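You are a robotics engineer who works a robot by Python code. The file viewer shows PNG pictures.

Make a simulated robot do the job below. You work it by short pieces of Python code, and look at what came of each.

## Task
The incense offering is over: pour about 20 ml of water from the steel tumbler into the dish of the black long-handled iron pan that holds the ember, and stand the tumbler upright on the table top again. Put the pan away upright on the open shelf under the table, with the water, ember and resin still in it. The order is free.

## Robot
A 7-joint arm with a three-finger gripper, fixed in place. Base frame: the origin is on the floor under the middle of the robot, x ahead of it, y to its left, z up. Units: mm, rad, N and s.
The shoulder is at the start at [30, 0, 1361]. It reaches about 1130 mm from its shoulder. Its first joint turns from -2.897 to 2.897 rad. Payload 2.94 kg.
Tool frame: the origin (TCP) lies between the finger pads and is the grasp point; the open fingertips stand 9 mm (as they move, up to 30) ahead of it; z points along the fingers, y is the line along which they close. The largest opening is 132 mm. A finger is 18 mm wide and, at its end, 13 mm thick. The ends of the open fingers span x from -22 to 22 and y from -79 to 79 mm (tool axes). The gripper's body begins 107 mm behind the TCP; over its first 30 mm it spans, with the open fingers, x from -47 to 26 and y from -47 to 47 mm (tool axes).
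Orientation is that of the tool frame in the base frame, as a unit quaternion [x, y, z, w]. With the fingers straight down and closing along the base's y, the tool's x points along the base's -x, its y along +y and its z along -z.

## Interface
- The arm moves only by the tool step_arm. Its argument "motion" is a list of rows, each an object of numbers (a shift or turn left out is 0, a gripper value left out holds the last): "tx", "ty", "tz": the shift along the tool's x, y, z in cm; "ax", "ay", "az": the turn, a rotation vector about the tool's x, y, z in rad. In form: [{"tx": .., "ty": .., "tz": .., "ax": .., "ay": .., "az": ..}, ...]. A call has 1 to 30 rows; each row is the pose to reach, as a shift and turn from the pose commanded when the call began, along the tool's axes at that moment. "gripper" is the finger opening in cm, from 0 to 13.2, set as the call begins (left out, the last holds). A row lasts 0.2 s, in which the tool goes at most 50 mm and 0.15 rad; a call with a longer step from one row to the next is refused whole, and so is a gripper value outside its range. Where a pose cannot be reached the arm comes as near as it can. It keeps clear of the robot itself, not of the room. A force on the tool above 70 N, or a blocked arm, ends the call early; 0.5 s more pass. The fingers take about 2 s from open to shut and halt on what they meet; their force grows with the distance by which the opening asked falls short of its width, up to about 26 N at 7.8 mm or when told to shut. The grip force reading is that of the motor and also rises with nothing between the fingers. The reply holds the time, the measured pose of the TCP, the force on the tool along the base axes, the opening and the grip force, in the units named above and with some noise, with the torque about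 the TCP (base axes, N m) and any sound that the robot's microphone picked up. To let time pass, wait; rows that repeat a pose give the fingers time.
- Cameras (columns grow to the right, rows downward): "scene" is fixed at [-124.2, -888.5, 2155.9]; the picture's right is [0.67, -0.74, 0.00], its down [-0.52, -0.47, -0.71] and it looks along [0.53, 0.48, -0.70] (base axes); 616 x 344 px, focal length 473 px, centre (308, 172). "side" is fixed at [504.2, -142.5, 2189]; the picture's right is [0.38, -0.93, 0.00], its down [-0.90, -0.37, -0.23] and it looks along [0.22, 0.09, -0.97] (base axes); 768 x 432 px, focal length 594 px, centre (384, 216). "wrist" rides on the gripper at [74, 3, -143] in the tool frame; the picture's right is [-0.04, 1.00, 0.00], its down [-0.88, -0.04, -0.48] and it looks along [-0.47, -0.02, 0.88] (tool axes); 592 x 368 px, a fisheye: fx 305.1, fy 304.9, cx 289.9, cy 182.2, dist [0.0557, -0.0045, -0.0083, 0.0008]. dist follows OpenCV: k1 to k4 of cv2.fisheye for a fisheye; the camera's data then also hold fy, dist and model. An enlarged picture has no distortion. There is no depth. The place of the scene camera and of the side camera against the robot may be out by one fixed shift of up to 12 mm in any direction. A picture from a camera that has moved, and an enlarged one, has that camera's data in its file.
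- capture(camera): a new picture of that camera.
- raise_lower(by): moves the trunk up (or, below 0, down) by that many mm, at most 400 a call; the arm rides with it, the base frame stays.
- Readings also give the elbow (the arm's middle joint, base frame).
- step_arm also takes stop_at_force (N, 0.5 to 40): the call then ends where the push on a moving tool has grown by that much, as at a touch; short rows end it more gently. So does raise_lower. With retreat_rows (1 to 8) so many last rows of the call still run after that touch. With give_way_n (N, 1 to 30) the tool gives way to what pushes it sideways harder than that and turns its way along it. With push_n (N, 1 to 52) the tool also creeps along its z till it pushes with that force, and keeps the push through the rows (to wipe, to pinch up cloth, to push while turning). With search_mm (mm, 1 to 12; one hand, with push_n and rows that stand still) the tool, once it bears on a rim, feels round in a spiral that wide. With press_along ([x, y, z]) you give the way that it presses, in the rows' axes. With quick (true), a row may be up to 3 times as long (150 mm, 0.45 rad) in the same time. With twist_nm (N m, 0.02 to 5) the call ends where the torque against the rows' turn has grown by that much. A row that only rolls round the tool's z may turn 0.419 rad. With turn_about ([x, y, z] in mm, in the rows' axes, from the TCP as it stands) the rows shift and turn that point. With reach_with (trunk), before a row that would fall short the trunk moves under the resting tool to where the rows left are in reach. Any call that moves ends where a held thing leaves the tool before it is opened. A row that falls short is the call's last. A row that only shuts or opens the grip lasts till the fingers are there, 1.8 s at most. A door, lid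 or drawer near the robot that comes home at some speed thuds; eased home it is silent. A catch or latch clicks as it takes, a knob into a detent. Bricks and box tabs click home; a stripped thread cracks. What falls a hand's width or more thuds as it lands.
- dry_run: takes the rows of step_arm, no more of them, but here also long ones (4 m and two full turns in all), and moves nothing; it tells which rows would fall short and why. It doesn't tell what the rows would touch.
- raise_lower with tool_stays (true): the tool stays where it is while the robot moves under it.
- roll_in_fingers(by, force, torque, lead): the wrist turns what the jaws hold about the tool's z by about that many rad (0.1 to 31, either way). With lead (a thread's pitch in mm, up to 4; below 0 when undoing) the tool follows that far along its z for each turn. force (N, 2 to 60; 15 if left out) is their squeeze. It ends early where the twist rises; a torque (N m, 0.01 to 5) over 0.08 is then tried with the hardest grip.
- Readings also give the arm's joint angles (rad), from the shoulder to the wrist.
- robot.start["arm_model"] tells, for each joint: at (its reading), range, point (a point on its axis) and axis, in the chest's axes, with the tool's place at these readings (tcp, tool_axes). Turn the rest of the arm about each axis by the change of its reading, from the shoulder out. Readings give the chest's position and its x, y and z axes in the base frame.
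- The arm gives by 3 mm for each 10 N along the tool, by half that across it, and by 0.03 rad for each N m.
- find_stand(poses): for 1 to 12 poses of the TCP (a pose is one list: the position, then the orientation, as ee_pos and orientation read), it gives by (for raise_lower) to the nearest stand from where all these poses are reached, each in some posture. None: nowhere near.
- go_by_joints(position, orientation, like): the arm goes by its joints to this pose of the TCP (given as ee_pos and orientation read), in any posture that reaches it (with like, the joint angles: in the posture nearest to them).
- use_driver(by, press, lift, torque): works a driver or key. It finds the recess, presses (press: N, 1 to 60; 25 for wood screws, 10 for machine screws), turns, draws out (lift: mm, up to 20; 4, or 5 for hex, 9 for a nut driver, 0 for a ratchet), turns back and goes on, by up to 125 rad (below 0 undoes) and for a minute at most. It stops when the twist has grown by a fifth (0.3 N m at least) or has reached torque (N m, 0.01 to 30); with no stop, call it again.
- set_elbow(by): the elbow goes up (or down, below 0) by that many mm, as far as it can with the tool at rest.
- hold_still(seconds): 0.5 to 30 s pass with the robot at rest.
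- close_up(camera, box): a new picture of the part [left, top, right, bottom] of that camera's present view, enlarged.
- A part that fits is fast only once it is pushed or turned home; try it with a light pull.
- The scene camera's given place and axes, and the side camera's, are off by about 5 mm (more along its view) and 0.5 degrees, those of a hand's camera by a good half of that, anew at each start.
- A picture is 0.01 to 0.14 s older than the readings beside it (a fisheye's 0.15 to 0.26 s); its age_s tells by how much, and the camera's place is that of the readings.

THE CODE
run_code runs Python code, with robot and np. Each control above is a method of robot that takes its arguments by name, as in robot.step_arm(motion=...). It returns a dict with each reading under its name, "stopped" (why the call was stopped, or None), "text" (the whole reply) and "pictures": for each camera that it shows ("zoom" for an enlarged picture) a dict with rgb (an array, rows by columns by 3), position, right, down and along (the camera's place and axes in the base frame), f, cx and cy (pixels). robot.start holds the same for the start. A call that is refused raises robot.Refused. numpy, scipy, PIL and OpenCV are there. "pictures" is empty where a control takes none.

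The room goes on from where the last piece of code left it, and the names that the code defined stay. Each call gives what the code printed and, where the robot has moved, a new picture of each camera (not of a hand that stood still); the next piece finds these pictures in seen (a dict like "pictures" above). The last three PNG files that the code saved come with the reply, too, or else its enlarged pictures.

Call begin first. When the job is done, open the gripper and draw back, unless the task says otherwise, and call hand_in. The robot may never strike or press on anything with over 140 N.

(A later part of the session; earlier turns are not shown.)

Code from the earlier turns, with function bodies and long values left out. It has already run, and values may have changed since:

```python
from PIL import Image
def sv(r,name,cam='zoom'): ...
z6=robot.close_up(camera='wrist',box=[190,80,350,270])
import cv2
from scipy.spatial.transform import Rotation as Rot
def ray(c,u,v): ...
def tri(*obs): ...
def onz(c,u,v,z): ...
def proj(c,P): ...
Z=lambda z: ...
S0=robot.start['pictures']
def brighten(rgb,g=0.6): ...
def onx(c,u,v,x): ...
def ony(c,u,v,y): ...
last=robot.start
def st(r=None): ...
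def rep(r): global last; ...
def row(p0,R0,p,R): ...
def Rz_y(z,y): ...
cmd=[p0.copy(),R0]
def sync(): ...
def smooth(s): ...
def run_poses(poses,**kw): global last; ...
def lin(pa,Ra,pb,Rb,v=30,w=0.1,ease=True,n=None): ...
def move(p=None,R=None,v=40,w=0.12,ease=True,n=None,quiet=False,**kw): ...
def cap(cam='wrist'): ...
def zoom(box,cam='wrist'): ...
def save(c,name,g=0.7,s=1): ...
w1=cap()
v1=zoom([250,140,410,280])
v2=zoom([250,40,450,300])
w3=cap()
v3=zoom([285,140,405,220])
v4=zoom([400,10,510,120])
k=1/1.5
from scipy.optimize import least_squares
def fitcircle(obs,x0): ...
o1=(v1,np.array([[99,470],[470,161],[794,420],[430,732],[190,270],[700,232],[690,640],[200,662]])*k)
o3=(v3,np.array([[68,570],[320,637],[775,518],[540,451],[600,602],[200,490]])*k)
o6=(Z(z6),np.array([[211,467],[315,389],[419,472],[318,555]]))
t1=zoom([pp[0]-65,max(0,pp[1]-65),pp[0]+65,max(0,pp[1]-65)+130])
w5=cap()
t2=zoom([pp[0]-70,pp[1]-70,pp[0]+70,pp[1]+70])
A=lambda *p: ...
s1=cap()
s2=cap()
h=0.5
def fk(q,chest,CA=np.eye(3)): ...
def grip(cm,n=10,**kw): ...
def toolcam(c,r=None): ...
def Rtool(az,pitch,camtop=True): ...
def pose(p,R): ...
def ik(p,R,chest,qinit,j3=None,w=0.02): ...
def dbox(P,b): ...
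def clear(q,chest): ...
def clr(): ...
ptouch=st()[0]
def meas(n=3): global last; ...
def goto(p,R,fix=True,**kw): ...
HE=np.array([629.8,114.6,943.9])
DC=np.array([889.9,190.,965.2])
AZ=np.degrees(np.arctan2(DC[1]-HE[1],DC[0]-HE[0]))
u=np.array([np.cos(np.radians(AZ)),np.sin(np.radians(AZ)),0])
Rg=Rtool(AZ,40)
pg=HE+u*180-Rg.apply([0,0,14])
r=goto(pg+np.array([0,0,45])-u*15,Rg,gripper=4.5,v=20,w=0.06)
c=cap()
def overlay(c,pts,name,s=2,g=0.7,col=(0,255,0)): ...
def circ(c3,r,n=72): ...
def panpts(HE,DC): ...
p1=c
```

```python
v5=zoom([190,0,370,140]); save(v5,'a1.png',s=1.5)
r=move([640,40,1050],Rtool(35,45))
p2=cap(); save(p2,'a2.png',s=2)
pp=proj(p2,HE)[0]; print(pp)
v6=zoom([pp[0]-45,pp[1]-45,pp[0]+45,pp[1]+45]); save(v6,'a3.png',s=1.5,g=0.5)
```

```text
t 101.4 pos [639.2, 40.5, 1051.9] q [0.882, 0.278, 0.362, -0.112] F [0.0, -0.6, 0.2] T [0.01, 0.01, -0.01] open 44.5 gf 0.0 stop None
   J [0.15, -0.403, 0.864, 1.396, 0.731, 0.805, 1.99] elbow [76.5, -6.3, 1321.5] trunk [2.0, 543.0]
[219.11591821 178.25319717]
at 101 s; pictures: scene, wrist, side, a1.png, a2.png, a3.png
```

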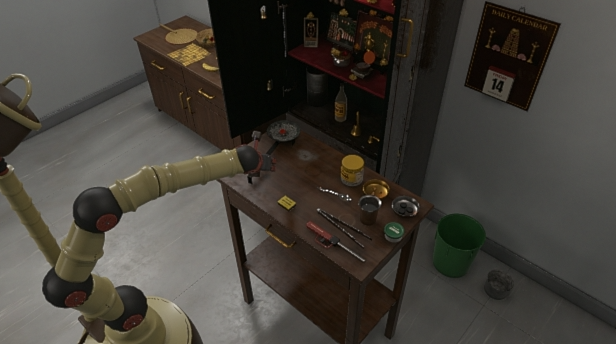

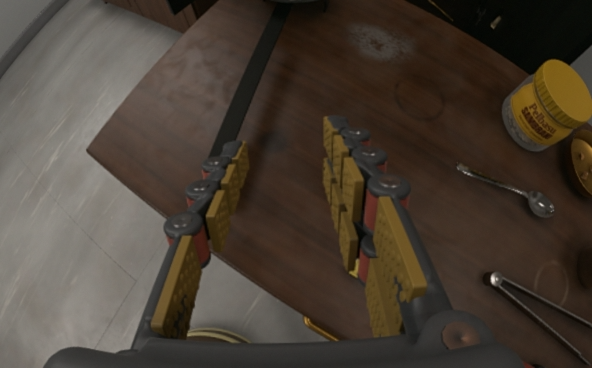

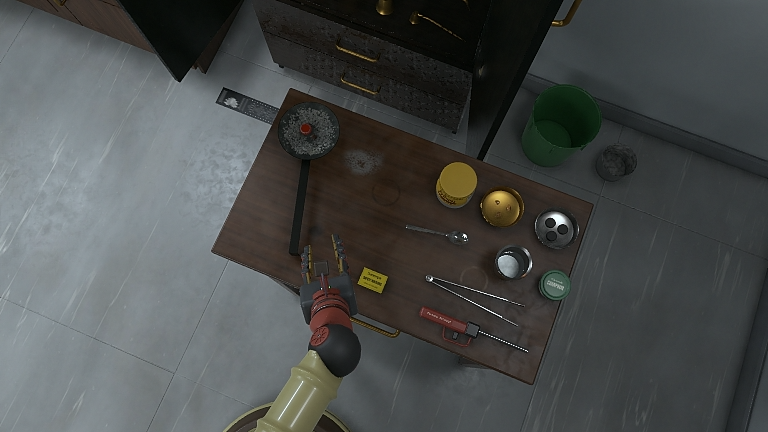

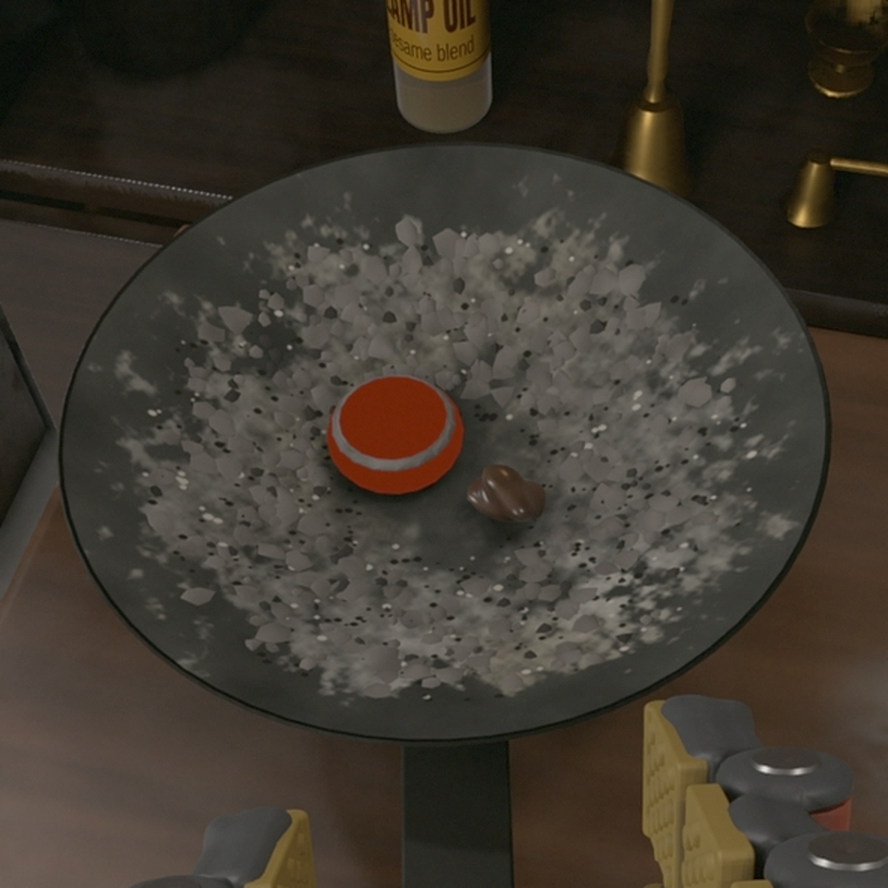

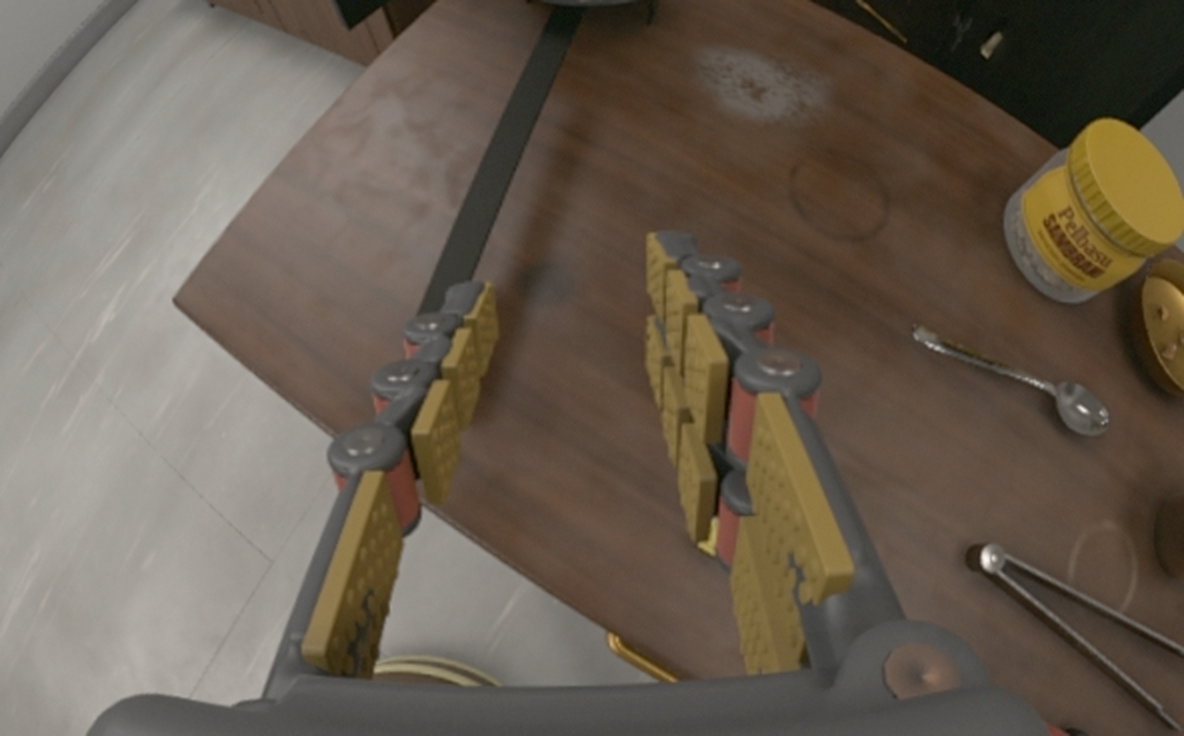

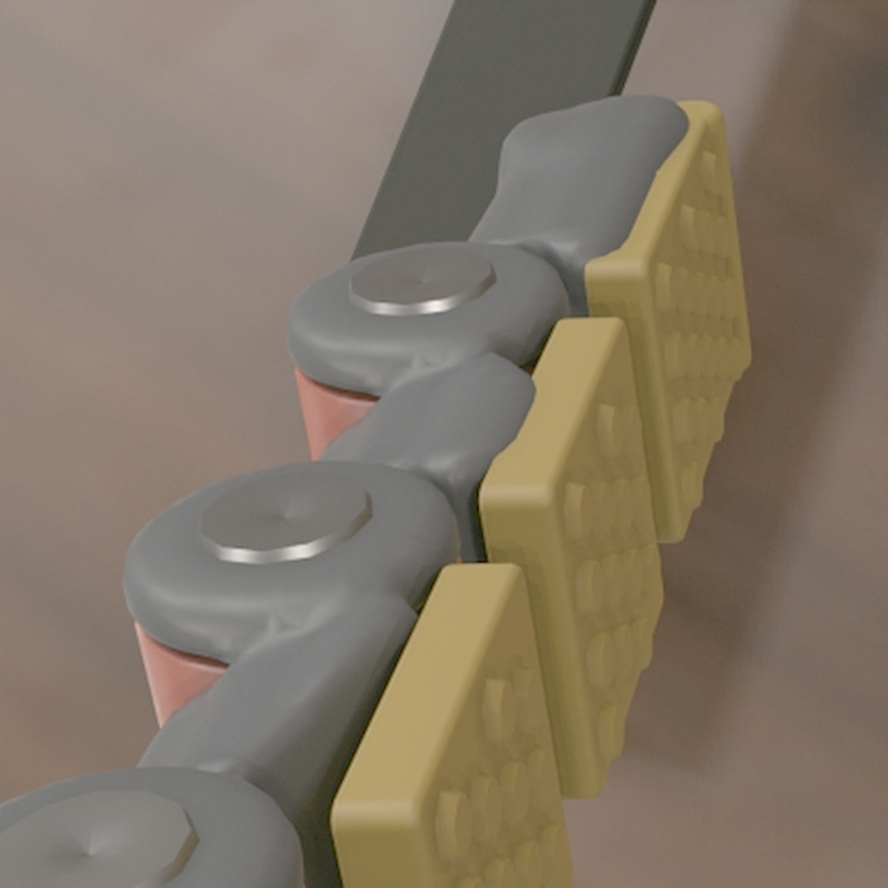

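```python
def corr(c,x):
    d=dict(c);M=np.stack([c['right'],c['down'],c['along']],1)
    d['position']=c['position']+M@x[:3];M2=M@Rot.from_rotvec(x[3:6]).as_matrix()
    d['right'],d['down'],d['along']=M2.T;return d
feats={
'ember':[(v1,494*k,467*k),(v3,440*k,528*k),(Z(z6),333,474),(v5,393*k,418*k)],
'resin':[(v1,373*k,423*k),(v3,372*k,488*k),(Z(z6),296,461),(v5,506*k,494*k)],
'fleck1':[(v1,621*k,262*k),(v5,198*k,595*k)],
'fleck2':[(v1,236*k,549*k),(v5,694*k,393*k)],
'fleck3':[(v1,529*k,644*k),(v5,408*k,232*k)] ,
'ash':[(v2,260*k,828*k),(w1,440*h,375*h),(w3,520*h,280*h),(Z(z6),138,424),(p2,756*h,88*h),(p1,825*h,268*h)],
'ring':[(v2,81*k,761*k),(w3,421*h,220*h),(p2,840*h,198*h),(p1,970*h,392*h)],
'tong':[(w5,865*h,198*h),(p2,992*h,558*h),(s1,784*h,548*h)],
'ring2':[(w5,690*h,255*h),(p2,1103*h,570*h)],
'hR':[(v2,387*k,334*k),(v4,470*k,478*k),(Z(z6),129,79)],
'hL':[(v2,448*k,314*k),(v4,595*k,497*k),(Z(z6),161,69)],
'corner':[(p2,175*h,300*h),(S0['wrist'],324,57),(w3,1162*h,149*h)],
'spoon':[(p2,914*h,331*h),(w1,186*h,245*h),(w3,292*h,133*h)],
'legL':[(s1,831*h,158*h),(s2,620*h,157*h)],
}
def resid(x,show=False):
    out=[]
    for n,obs in feats.items():
        o2=[(corr(c,x),a,b) for c,a,b in obs]
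        Aa=np.zeros((3,3));bb=np.zeros(3);rs=[ray(*o) for o in o2]
        for o,d in rs:
            M=np.eye(3)-np.outer(d,d);Aa+=M;bb+=M@o
        p=np.linalg.solve(Aa,bb);e=[np.cross(p-o,d) for o,d in rs]
        if show: print(n,p.round(1),np.linalg.norm(e,axis=1).round(1))
        out+=list(np.ravel(e))
    return np.array(out+list(x[:3]/3*0.7)+list(x[3:]/0.005*0.7))
resid(np.zeros(6),True)
s=least_squares(resid,np.zeros(6),loss='soft_l1',x_scale=[1,1,1,.003,.003,.003]);XC=s.x;print(XC.round(4));resid(XC,True)
C=lambda c:corr(c,XC)
o5=(v5,A([59,440],[465,143],[831,430],[450,743],[190,225],[720,218],[710,660],[200,680]))
print(fitcircle([(C(c),p) for c,p in (o1,o3,o6,o5)],np.array([890,192,965,68.])))
```

```text
ember [894.2 202.6 957.9] [1.3 1.7 1.8 4.4]
resin [884.7 178.5 954.6] [1.5 1.5 1.8 4.5]
fleck1 [833.7 217.3 982.3] [0.7 0.7]
fleck2 [895.6 150.3 977.5] [2. 2.]
fleck3 [921.3 207.8 977.9] [1.9 1.9]
ash [881.1  63.8 909.3] [1.5 3.6 3.8 2.  6.1 4.2]
ring [840.4 -12.9 904.3] [3.6 1.5 3.9 1.4]
tong [ 693.3 -170.2  923.3] [0.8 0.4 0.9]
ring2 [ 729.9 -261.6  906.4] [0.7 0.7]
hR [632.2 105.7 945.7] [0.7 0.3 0.7]
hL [627.4 123.5 945.1] [0.3 0.2 0.4]
corner [570.3 291.3 909. ] [4.  1.7 3. ]
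spoon [783.4 -84.3 910.8] [4.1 2.3 2.4]
legL [585.6 204.7  16.4] [0.7 0.7]
[ 2.7103  0.7049  2.7177 -0.0006  0.0014  0.0001]
ember [894.5 204.1 957.6] [0.1 0.3 0.4 0.7]
resin [884.8 180.  954.6] [0.2 0.3 0.4 0.5]
fleck1 [849.5 226.3 956.5] [0.2 0.2]
fleck2 [915.4 151.2 954.7] [0. 0.]
fleck3 [941.8 213.8 956.9] [0.2 0.2]
ash [881.6  65.3 908.8] [0.4 1.5 1.3 1.  1.5 0.5]
ring [837.7 -11.3 907.3] [0.7 0.3 0.3 0.5]
tong [ 693.5 -169.   925.1] [0.8 0.5 0.9]
ring2 [ 729.8 -259.5  909.3] [0. 0.]
hR [633.6 109.1 945.8] [0.7 0.4 0.3]
hL [628.9 126.8 945.3] [0.6 0.5 0.4]
corner [571.9 292.8 907.2] [0.5 0.2 0.3]
spoon [785.  -82.6 909.7] [0.1 0.6 0.5]
legL [588.2 208.8  15.2] [0.6 0.6]
(array([890.3, 192.8, 965.8,  67.8]), np.float64(1.4))
at 101 s; pictures: none, as the robot has not moved
```

```python
def fc(obs,x0): return fitcircle([(C(c),p) for c,p in obs],np.array(x0,float))
print('rim',fc([(t1,A([237,390],[515,75],[791,385],[520,684],[300,188],[720,178],[700,610],[320,598])),(t2,A([263,530],[530,312],[766,520],[515,732],[330,385],[700,378],[690,676],[340,678]))],[780,-320,995,38.]))
print('neck',fc([(t1,A([276,380],[515,123],[749,385],[515,644])),(t2,A([299,515],[525,334],[729,505],[515,694]))],[780,-320,990,33.]))
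print('water',fc([(t1,A([314,370],[510,158],[703,372],[510,586])),(t2,A([330,430],[505,558],[686,410],[400,527],[620,520]))],[780,-320,960,30.]))
HE=np.array([631.2,118.0,944.0]); DC=np.array([890.3,192.8,965.6]); AZ=np.degrees(np.arctan2(DC[1]-HE[1],DC[0]-HE[0]))
overlay(C(p1),panpts(HE,DC),'a1.png')
u=np.array([np.cos(np.radians(AZ)),np.sin(np.radians(AZ)),0])
Rg=Rtool(AZ,40)
pg=HE+u*180-Rg.apply([0,0,14]); print(AZ,pg)
r=goto(pg+np.array([0,0,40])-u*25,Rg,v=20,w=0.06)
r=move(pg-u*10,Rg,v=6,stop_at_force=4)
if not r['stopped']: r=goto(pg,Rg,v=3,stop_at_force=4)
c=cap(); overlay(C(c),panpts(HE,DC),'a2.png')
zz=zoom([235,110,305,170],'scene'); save(zz,'a3.png',s=2,g=0.6)
```

```text
rim (array([ 779. , -314.1,  996.8,   36.8]), np.float64(0.8))
neck (array([ 778.8, -314.2,  993.7,   31.8]), np.float64(0.8))
water (array([ 778.9, -314.2,  959.6,   29.4]), np.float64(0.8))
16.102985891840255 [793.83380773 164.95101821 952.99902654]
t 106.4 pos [768.9, 158.8, 994.1] q [0.898, 0.126, 0.417, -0.057] F [0.2, 0.5, 0.9] T [0.04, 0.01, -0.02] open 44.5 gf 0.2 stop None
   J [-0.187, -0.068, 0.731, 1.344, 0.255, 0.272, 2.838] elbow [182.0, 30.7, 1305.0] trunk [2.0, 543.0]
t 109.0 pos [784.3, 163.3, 954.7] q [0.898, 0.126, 0.417, -0.057] F [-0.3, -0.3, 0.1] T [0.01, 0.01, 0.02] open 44.5 gf 0.0 stop None
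   J [-0.19, -0.017, 0.771, 1.314, 0.316, 0.211, 2.775] elbow [208.0, 34.1, 1296.0] trunk [2.0, 543.0]
t 112.7 pos [791.6, 163.5, 952.5] q [0.897, 0.129, 0.419, -0.061] F [0.1, 0.5, 0.2] T [0.01, -0.03, 0.0] open 44.5 gf 0.0 stop None
   J [-0.182, -0.005, 0.791, 1.276, 0.382, 0.216, 2.704] elbow [216.2, 32.8, 1285.4] trunk [2.0, 543.0]
at 113 s; pictures: scene, wrist, side, a1.png, a2.png, a3.png
```

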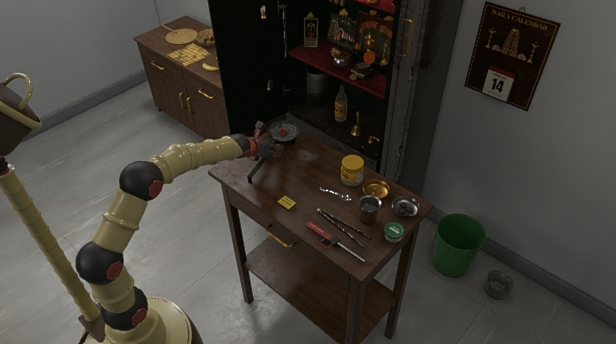

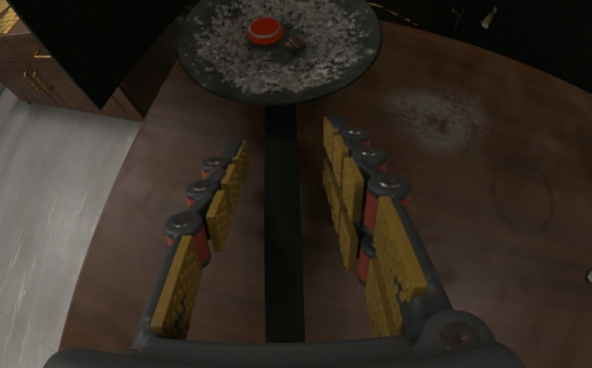

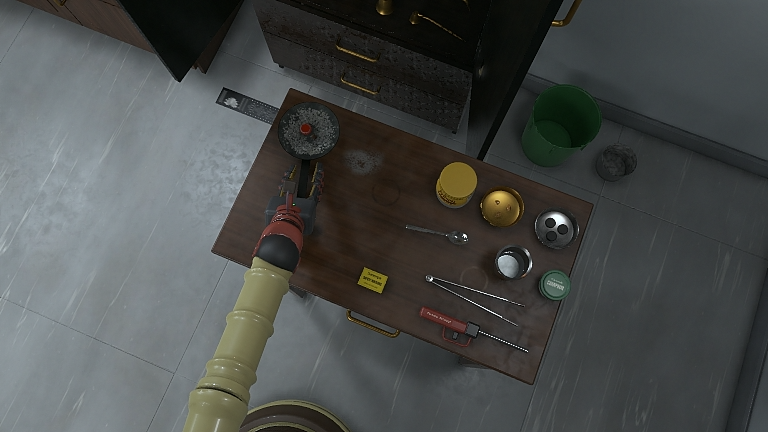

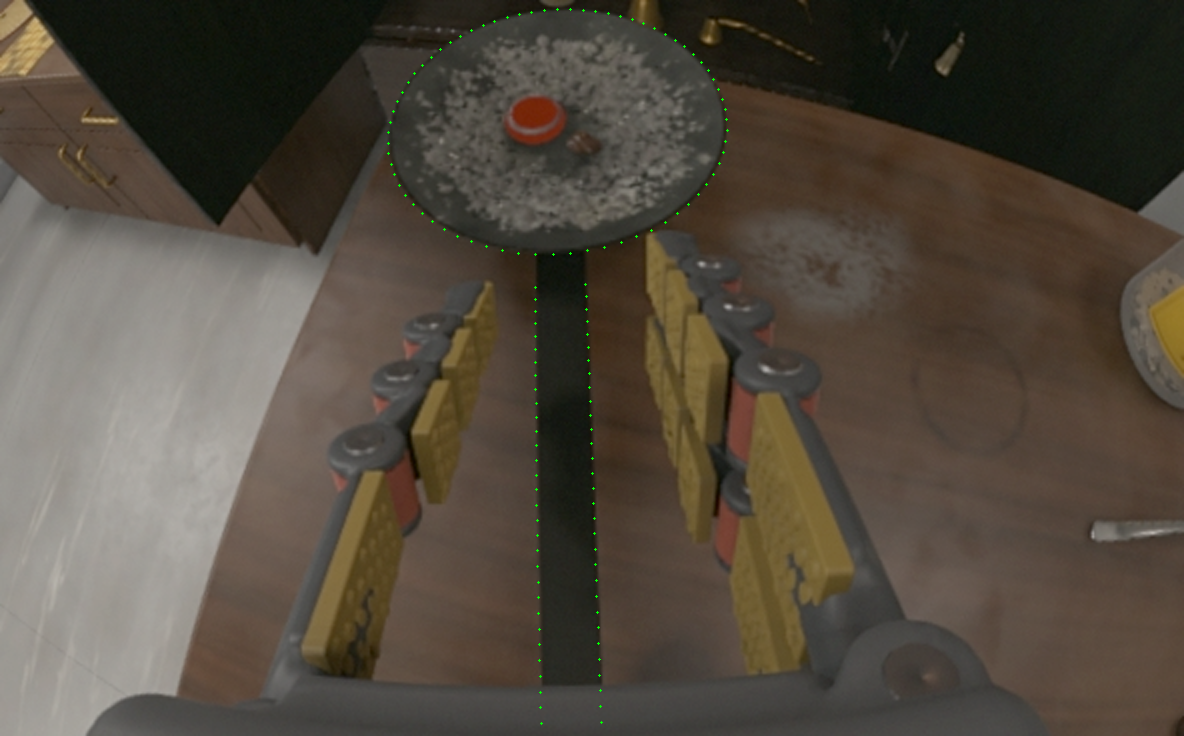

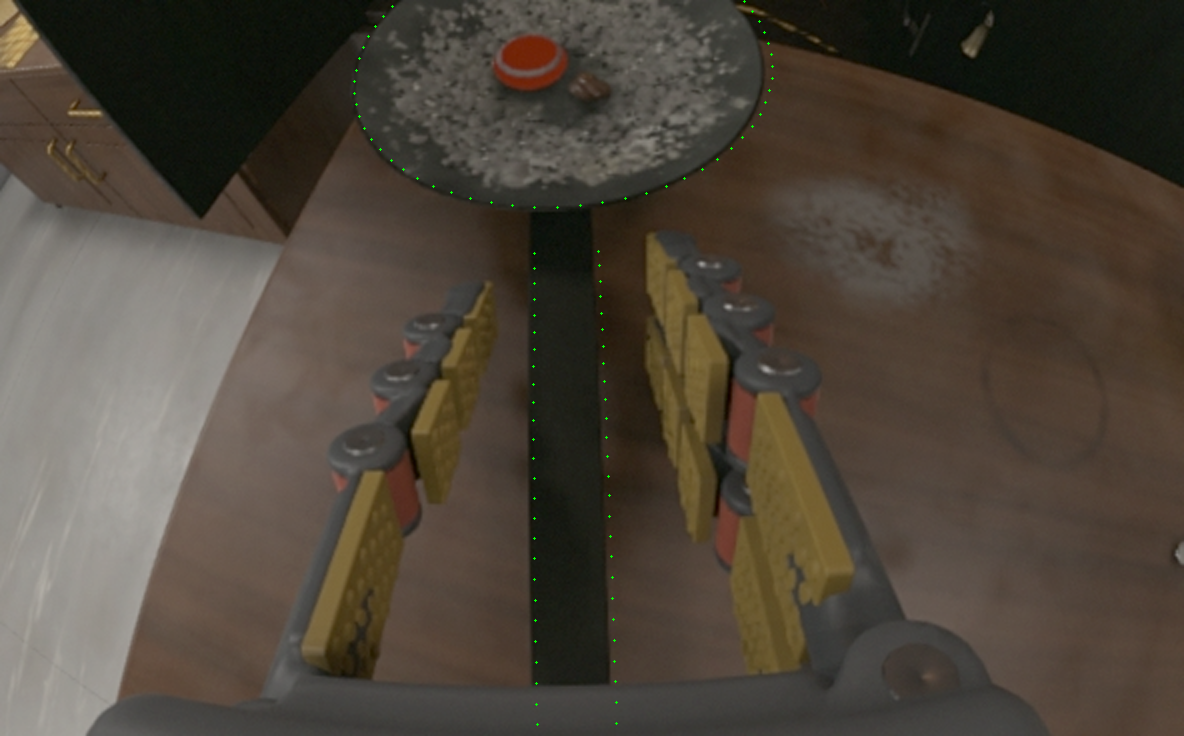

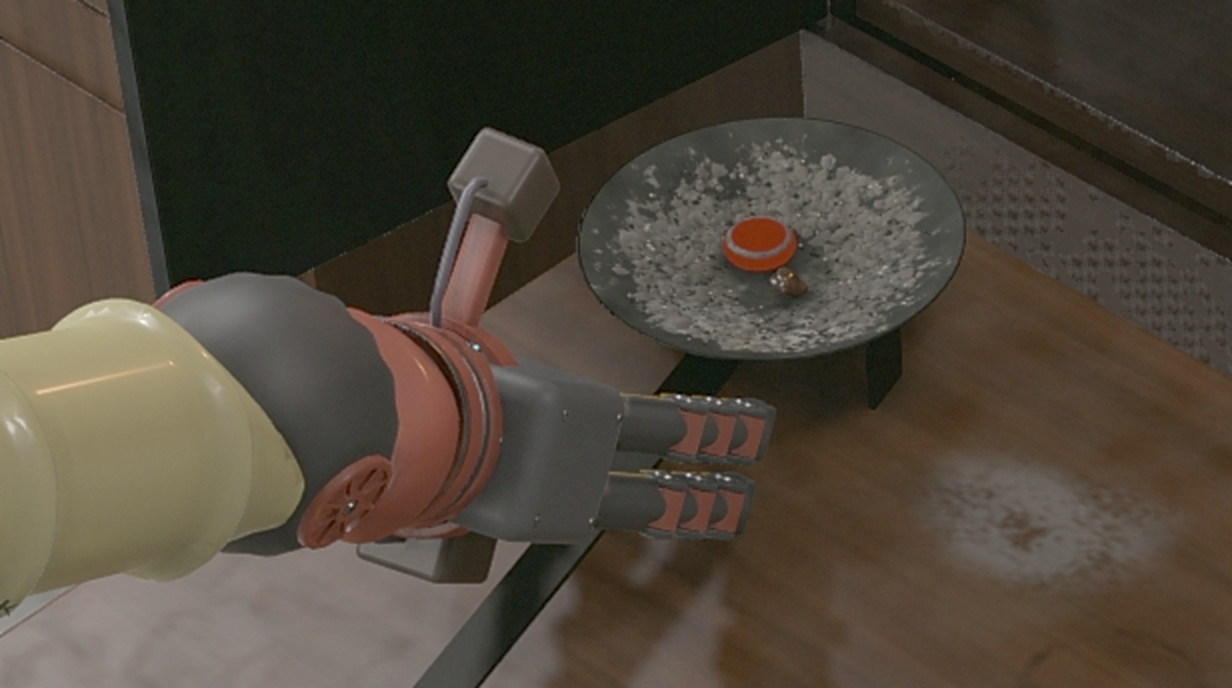

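```python
nn=np.array([-u[1],u[0],0])
r=move(cmd[0]+u*3+nn*1.5,n=3)
def hs(t):
    r=robot.hold_still(seconds=t); global last; last=r
    print('hold',t,'F',r['contact_force'],'T',r['torque'],'pos',r['ee_pos'],'q',r['orientation'],'open',r['opening'],r['grip_force']); return r
b0=hs(4); print(b0['text'])
r=grip(2.4,n=5)
r=grip(0,n=8)
b1=hs(2)
ga=zoom([190,0,380,120]); gat=toolcam(ga); save(ga,'a1.png',s=1.5)
r=move(cmd[0]+[0,0,12],v=3)
b2=hs(3)
gb=zoom([190,0,380,120]); gbt=toolcam(gb); save(gb,'a2.png',s=1.5)
zz=zoom([235,110,305,190],'scene'); save(zz,'a3.png',s=2,g=0.6)
```

```text
t 113.7 pos [796.9, 165.2, 951.4] q [0.897, 0.129, 0.419, -0.061] F [0.0, 0.4, -0.5] T [0.03, -0.01, -0.03] open 44.5 gf 0.1 stop None
   J [-0.183, 0.005, 0.785, 1.271, 0.377, 0.216, 2.709] elbow [214.9, 35.7, 1284.8] trunk [2.0, 543.0]
hold 4 F [0.1, 0.1, -0.2] T [-0.01, 0.0, 0.0] pos [796.6, 165.1, 951.4] q [0.896, 0.129, 0.42, -0.061] open 44.5 0.0
clock: 117.7
ee_pos: [796.6, 165.1, 951.4]
orientation: [0.896, 0.129, 0.42, -0.061]
contact_force: [0.1, 0.1, -0.2]
mean force: [0.12, -0.09, 0.02]
torque: [-0.01, 0.0, 0.0]
opening: 44.5
grip_force: 0.0
joint angles: [-0.183, 0.005, 0.787, 1.271, 0.377, 0.216, 2.707]
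elbow: [214.9, 35.7, 1284.8]
trunk travel left (down, up): [2.0, 543.0]
chest position: [4.4, 2.0, 932.8]
chest axes: [[1.0, 0.0, -0.0046], [0.0, 1.0, -0.0017], [0.0046, 0.0017, 1.0]]
t 119.4 pos [796.5, 165.2, 951.4] q [0.897, 0.128, 0.419, -0.06] F [0.6, -0.8, 0.3] T [-0.01, 0.0, 0.01] open 24.1 gf 0.0 stop None
   J [-0.183, 0.007, 0.784, 1.272, 0.372, 0.216, 2.714] elbow [214.9, 35.7, 1284.8] trunk [2.0, 543.0]
t 121.8 pos [796.5, 165.3, 951.5] q [0.897, 0.129, 0.419, -0.06] F [-0.3, -0.3, -0.2] T [-0.03, 0.06, -0.01] open 18.8 gf 25.7 stop None
   J [-0.183, 0.007, 0.782, 1.274, 0.368, 0.216, 2.716] elbow [214.9, 35.7, 1284.8] trunk [2.0, 543.0]
hold 2 F [0.2, 0.0, -0.2] T [0.05, 0.02, -0.02] pos [796.5, 165.3, 951.6] q [0.897, 0.13, 0.418, -0.06] open 18.8 25.9
t 125.6 pos [796.6, 164.7, 962.0] q [0.896, 0.129, 0.421, -0.06] F [-0.3, -0.5, -2.5] T [-0.05, 0.23, 0.02] open 18.8 gf 25.8 stop None
   J [-0.185, 0.005, 0.757, 1.283, 0.346, 0.229, 2.74] elbow [213.6, 36.0, 1290.7] trunk [2.0, 543.0]
hold 3 F [0.0, 0.6, -3.5] T [-0.04, 0.18, 0.02] pos [796.7, 164.7, 961.8] q [0.896, 0.129, 0.421, -0.06] open 18.8 25.8
at 129 s; pictures: scene, wrist, side, a1.png, a2.png, a3.png
```

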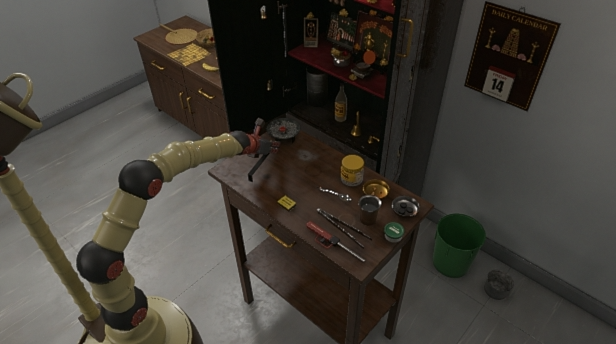

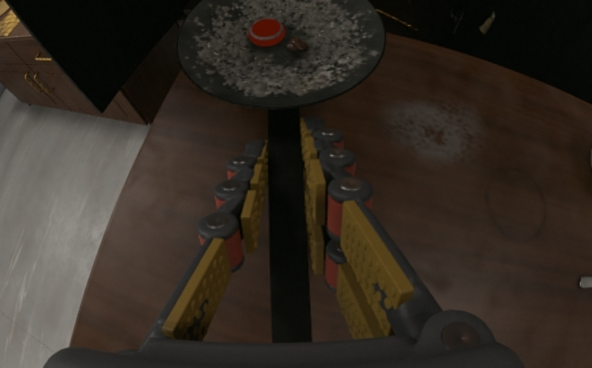

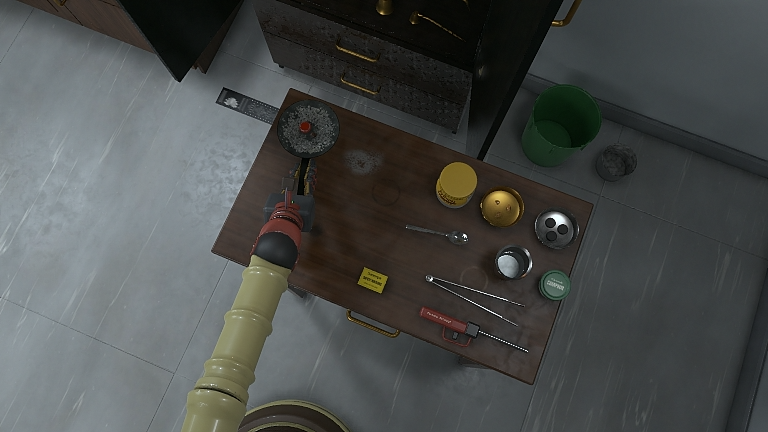

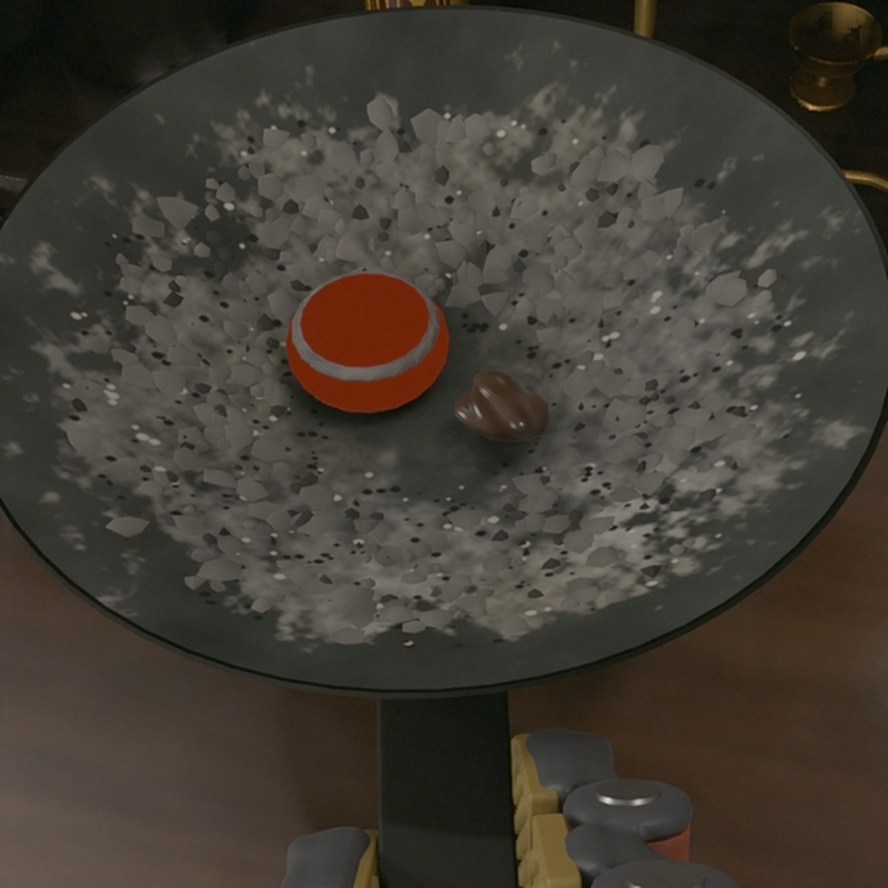

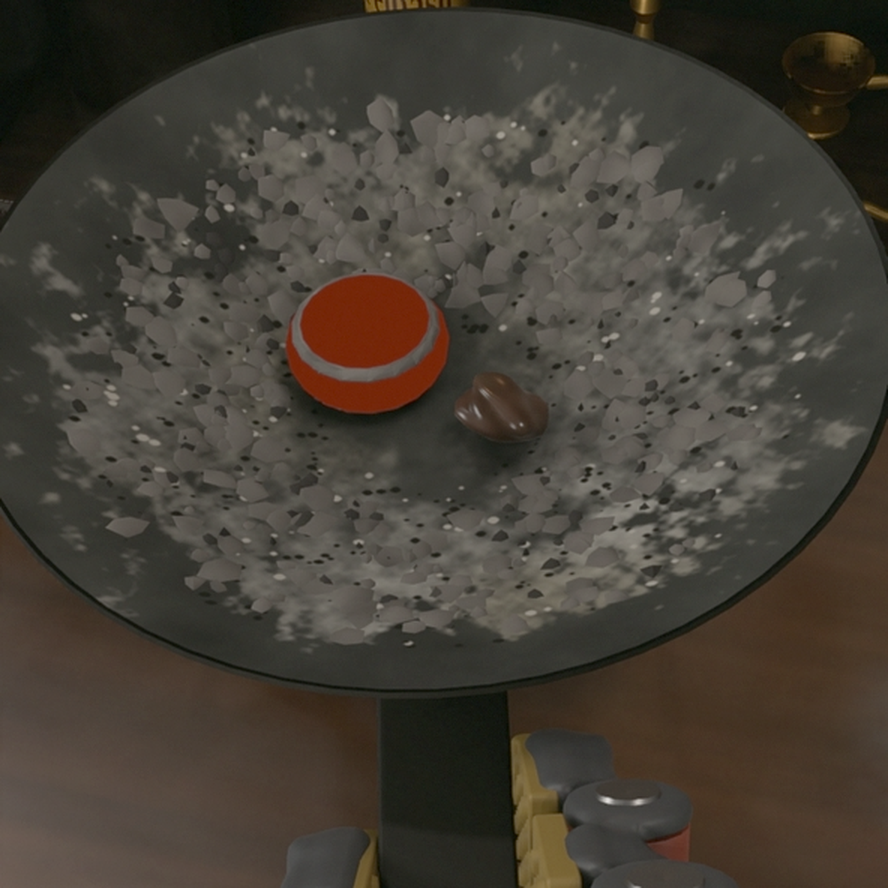

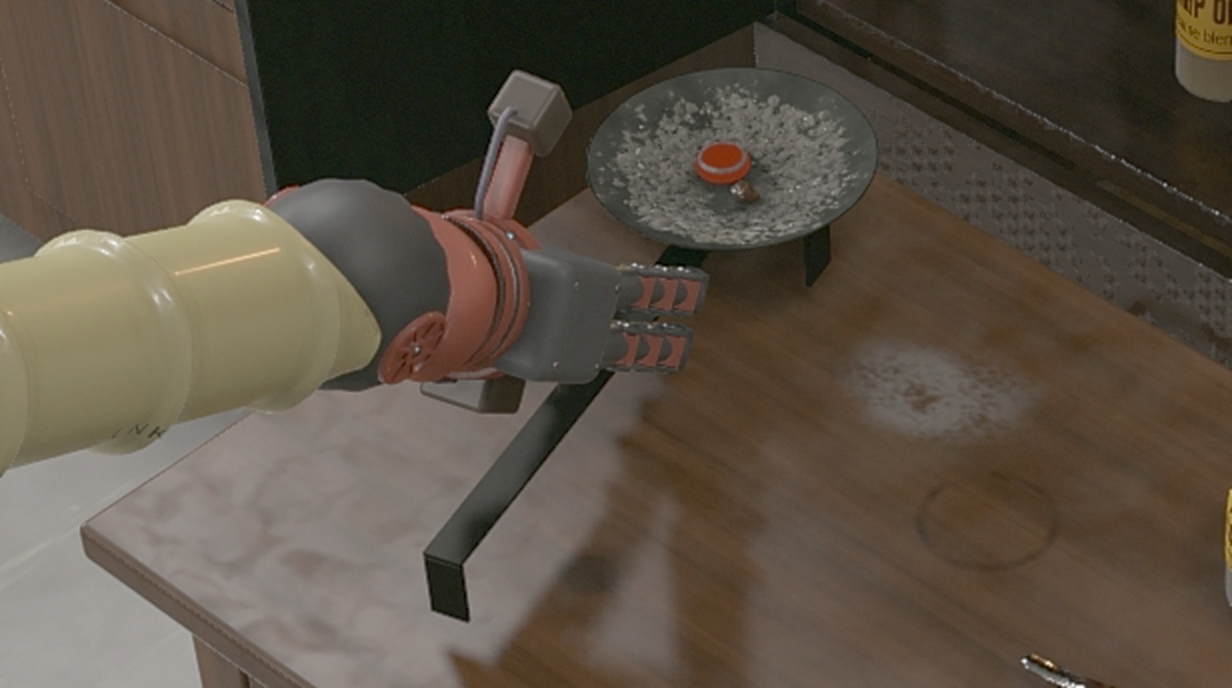

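```python
print(b2['mean force'])
def weigh(t=30):
    r=robot.hold_still(seconds=t); global last; last=r
    print('weigh',t,r['mean force'],'T',r['torque'],'pos',r['ee_pos'],'t',r['clock']); return r['mean force'][2]
dry=[weigh(15),weigh(15)]
def shift(a,b,box=(150,120,450,420)):
    ga_=cv2.cvtColor(a['rgb'],cv2.COLOR_RGB2GRAY).astype(np.float32)[box[1]:box[3],box[0]:box[2]]
    gb_=cv2.cvtColor(b['rgb'],cv2.COLOR_RGB2GRAY).astype(np.float32)[box[1]:box[3],box[0]:box[2]]
    return np.round(cv2.phaseCorrelate(ga_,gb_)[0],2)
gc=zoom([190,0,380,120]); print('shift px',shift(ga,gb),shift(ga,gc),ga['f'])
# pan in tool frame
pG,RG=np.array(b1['ee_pos']),Rot.from_quat(b1['orientation'])
DCt=RG.inv().apply(DC-pG); HEt=RG.inv().apply(HE-pG); print(DCt,HEt)
R2=Rot.from_rotvec([0,0,np.radians(35-AZ)])*cmd[1]
p2_=np.array([870,180,0])-R2.apply(DCt); p2_[2]=cmd[0][2]+8
r=move(cmd[0]+[0,0,8],v=4)
r=move(p2_,R2,v=8,w=0.025)
gd=zoom([190,0,380,120]); print('shift px',shift(ga,gd)); save(gd,'a1.png',s=1.5)
dry.append(weigh(20))
```

```text
[-0.09, 0.0, -3.38]
weigh 15 [0.02, 0.0, -3.36] T [-0.07, 0.19, 0.04] pos [796.7, 164.7, 961.8] t 143.6
weigh 15 [0.02, -0.02, -3.32] T [-0.08, 0.17, 0.01] pos [796.7, 164.7, 961.8] t 158.6
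shift px [-0.07  0.33] [-0.29  1.82] 827.1
[73.59900203  0.22773453 65.83179351] [-116.41741941   -1.49806728 -126.74336374]
t 159.6 pos [795.2, 165.1, 972.1] q [0.896, 0.129, 0.421, -0.06] F [0.5, 1.0, -2.8] T [-0.03, 0.23, -0.02] open 18.8 gf 25.5 stop None
   J [-0.185, 0.007, 0.74, 1.285, 0.326, 0.241, 2.761] elbow [210.2, 31.8, 1290.5] trunk [2.0, 543.0]
t 164.0 pos [787.4, 122.7, 970.0] q [0.864, 0.27, 0.404, -0.128] F [0.3, -0.3, -3.2] T [-0.11, 0.18, -0.01] open 18.8 gf 25.6 stop None
   J [-0.003, -0.084, 1.0, 1.03, 0.887, 0.604, 1.937] elbow [214.2, -1.2, 1260.7] trunk [2.0, 543.0]
shift px [-0.22  2.02]
weigh 20 [0.0, -0.04, -3.27] T [-0.13, 0.17, -0.01] pos [787.6, 122.7, 969.8] t 184.0
at 184 s; pictures: scene, wrist, side, a1.png
```

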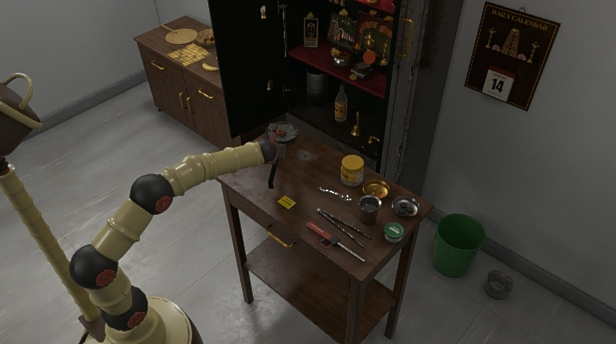

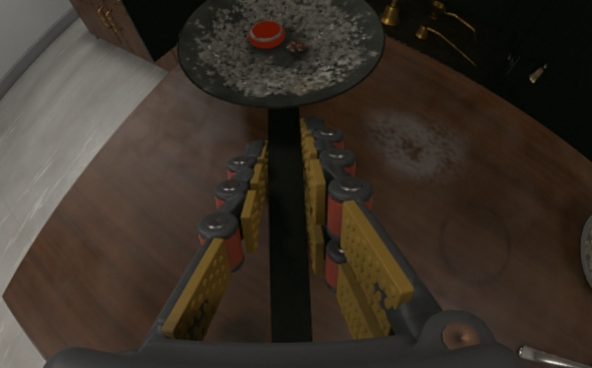

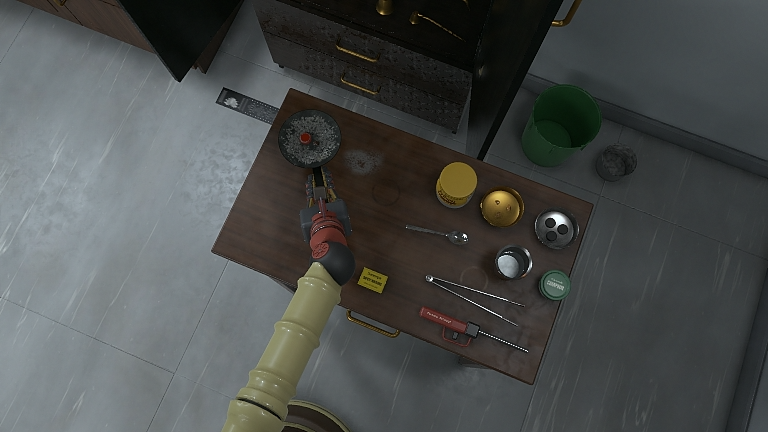

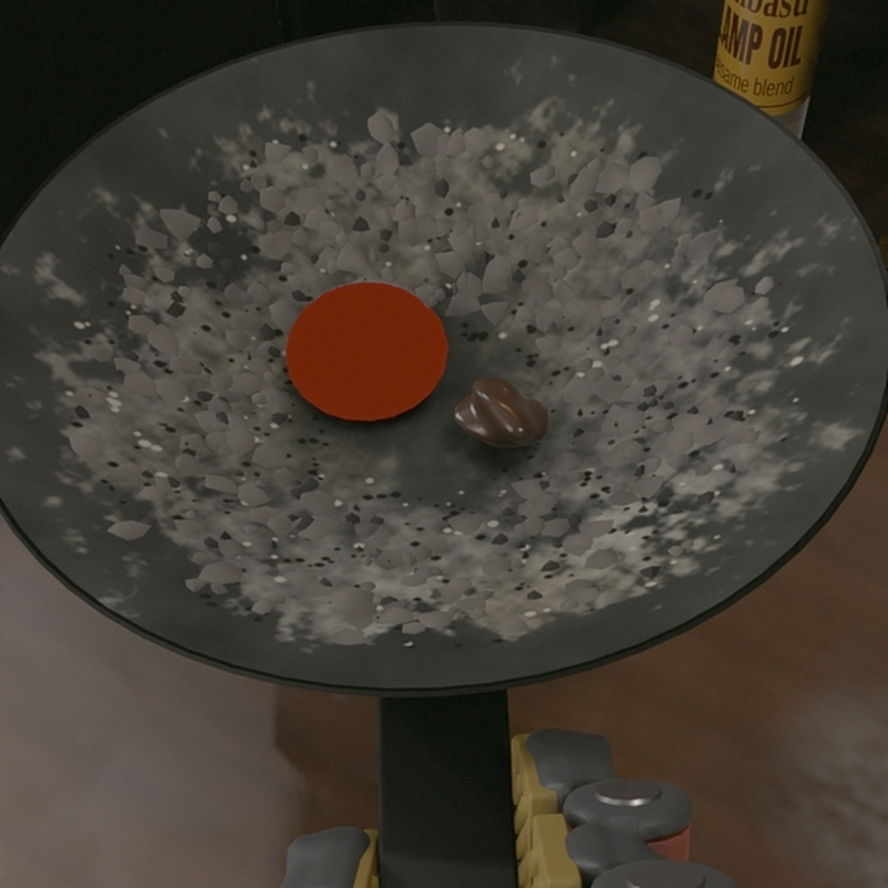

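```python
r=move(cmd[0]+[0,0,-12],v=3)
for i in range(8):
    r=move(cmd[0]+[0,0,-1.5],n=1,quiet=True); rr=robot.hold_still(seconds=0.6); last=rr
    print(rr['ee_pos'],rr['mean force'],rr['torque'])
    if rr['mean force'][2]>-0.6: break
pP,RP=st()
r=grip(4.5,n=6)
ge=zoom([190,0,380,120]); save(ge,'a1.png',s=1.5); PAN_GRASP=(pP.copy(),RP)
u2=np.array([np.cos(np.radians(35)),np.sin(np.radians(35)),0])
r=move(cmd[0]-u2*25+[0,0,25],v=6)
r=move(cmd[0]+[0,0,50]+u2*20,v=15)
p3=cap(); v7=zoom([190,0,380,150]); save(v7,'a2.png',s=1.5)
DC2=pP+RP.apply(DCt); HE2=pP+RP.apply(HEt); DC2[2]=DC[2]; HE2[2]=HE[2]; print(DC2,HE2)
overlay(C(p3),panpts(HE2,DC2),'a3.png')
```

```text
t 185.6 pos [789.5, 122.5, 957.4] q [0.864, 0.27, 0.404, -0.129] F [0.4, -0.2, -2.5] T [-0.12, 0.18, -0.02] open 18.8 gf 26.0 stop None
   J [-0.003, -0.089, 1.042, 1.004, 0.899, 0.597, 1.923] elbow [215.4, 1.0, 1249.0] trunk [2.0, 543.0]
[788.2, 122.2, 957.3] [0.06, -0.43, -3.45] [-0.13, 0.18, -0.01]
[789.8, 122.5, 956.4] [-0.12, 0.36, -2.89] [-0.15, 0.18, 0.02]
[790.4, 122.5, 954.5] [0.05, -0.22, -3.24] [-0.13, 0.16, 0.01]
[790.2, 122.4, 954.6] [-0.29, 0.15, -3.52] [-0.14, 0.19, 0.04]
[789.4, 121.3, 951.6] [0.18, -0.24, -2.8] [-0.05, 0.18, 0.03]
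[789.3, 122.9, 953.2] [-0.6, 0.11, -0.4] [0.05, -0.05, 0.01]
t 194.0 pos [789.5, 123.2, 950.2] q [0.864, 0.272, 0.403, -0.129] F [0.6, -0.8, 0.6] T [0.02, -0.01, -0.04] open 45.0 gf 0.0 stop None
   J [-0.005, -0.082, 1.051, 1.004, 0.909, 0.588, 1.909] elbow [219.5, 0.5, 1248.0] trunk [2.0, 543.0]
t 196.1 pos [769.4, 107.9, 975.0] q [0.865, 0.271, 0.403, -0.129] F [0.2, 0.2, -0.2] T [-0.06, -0.04, -0.03] open 45.0 gf 0.0 stop None
   J [0.021, -0.15, 1.038, 1.058, 0.894, 0.621, 1.918] elbow [194.0, -5.0, 1266.7] trunk [2.0, 543.0]
t 197.8 pos [785.7, 118.2, 1024.3] q [0.864, 0.272, 0.403, -0.129] F [-0.8, -0.4, -0.1] T [0.01, 0.01, -0.01] open 45.0 gf 0.0 stop None
   J [0.0, -0.087, 0.92, 1.023, 0.791, 0.67, 2.053] elbow [205.8, -0.9, 1276.3] trunk [2.0, 543.0]
[869.48398474 178.4615364  965.6       ] [647.48816671  25.89060611 944.        ]
at 198 s; pictures: scene, wrist, side, a1.png, a2.png, a3.png
```

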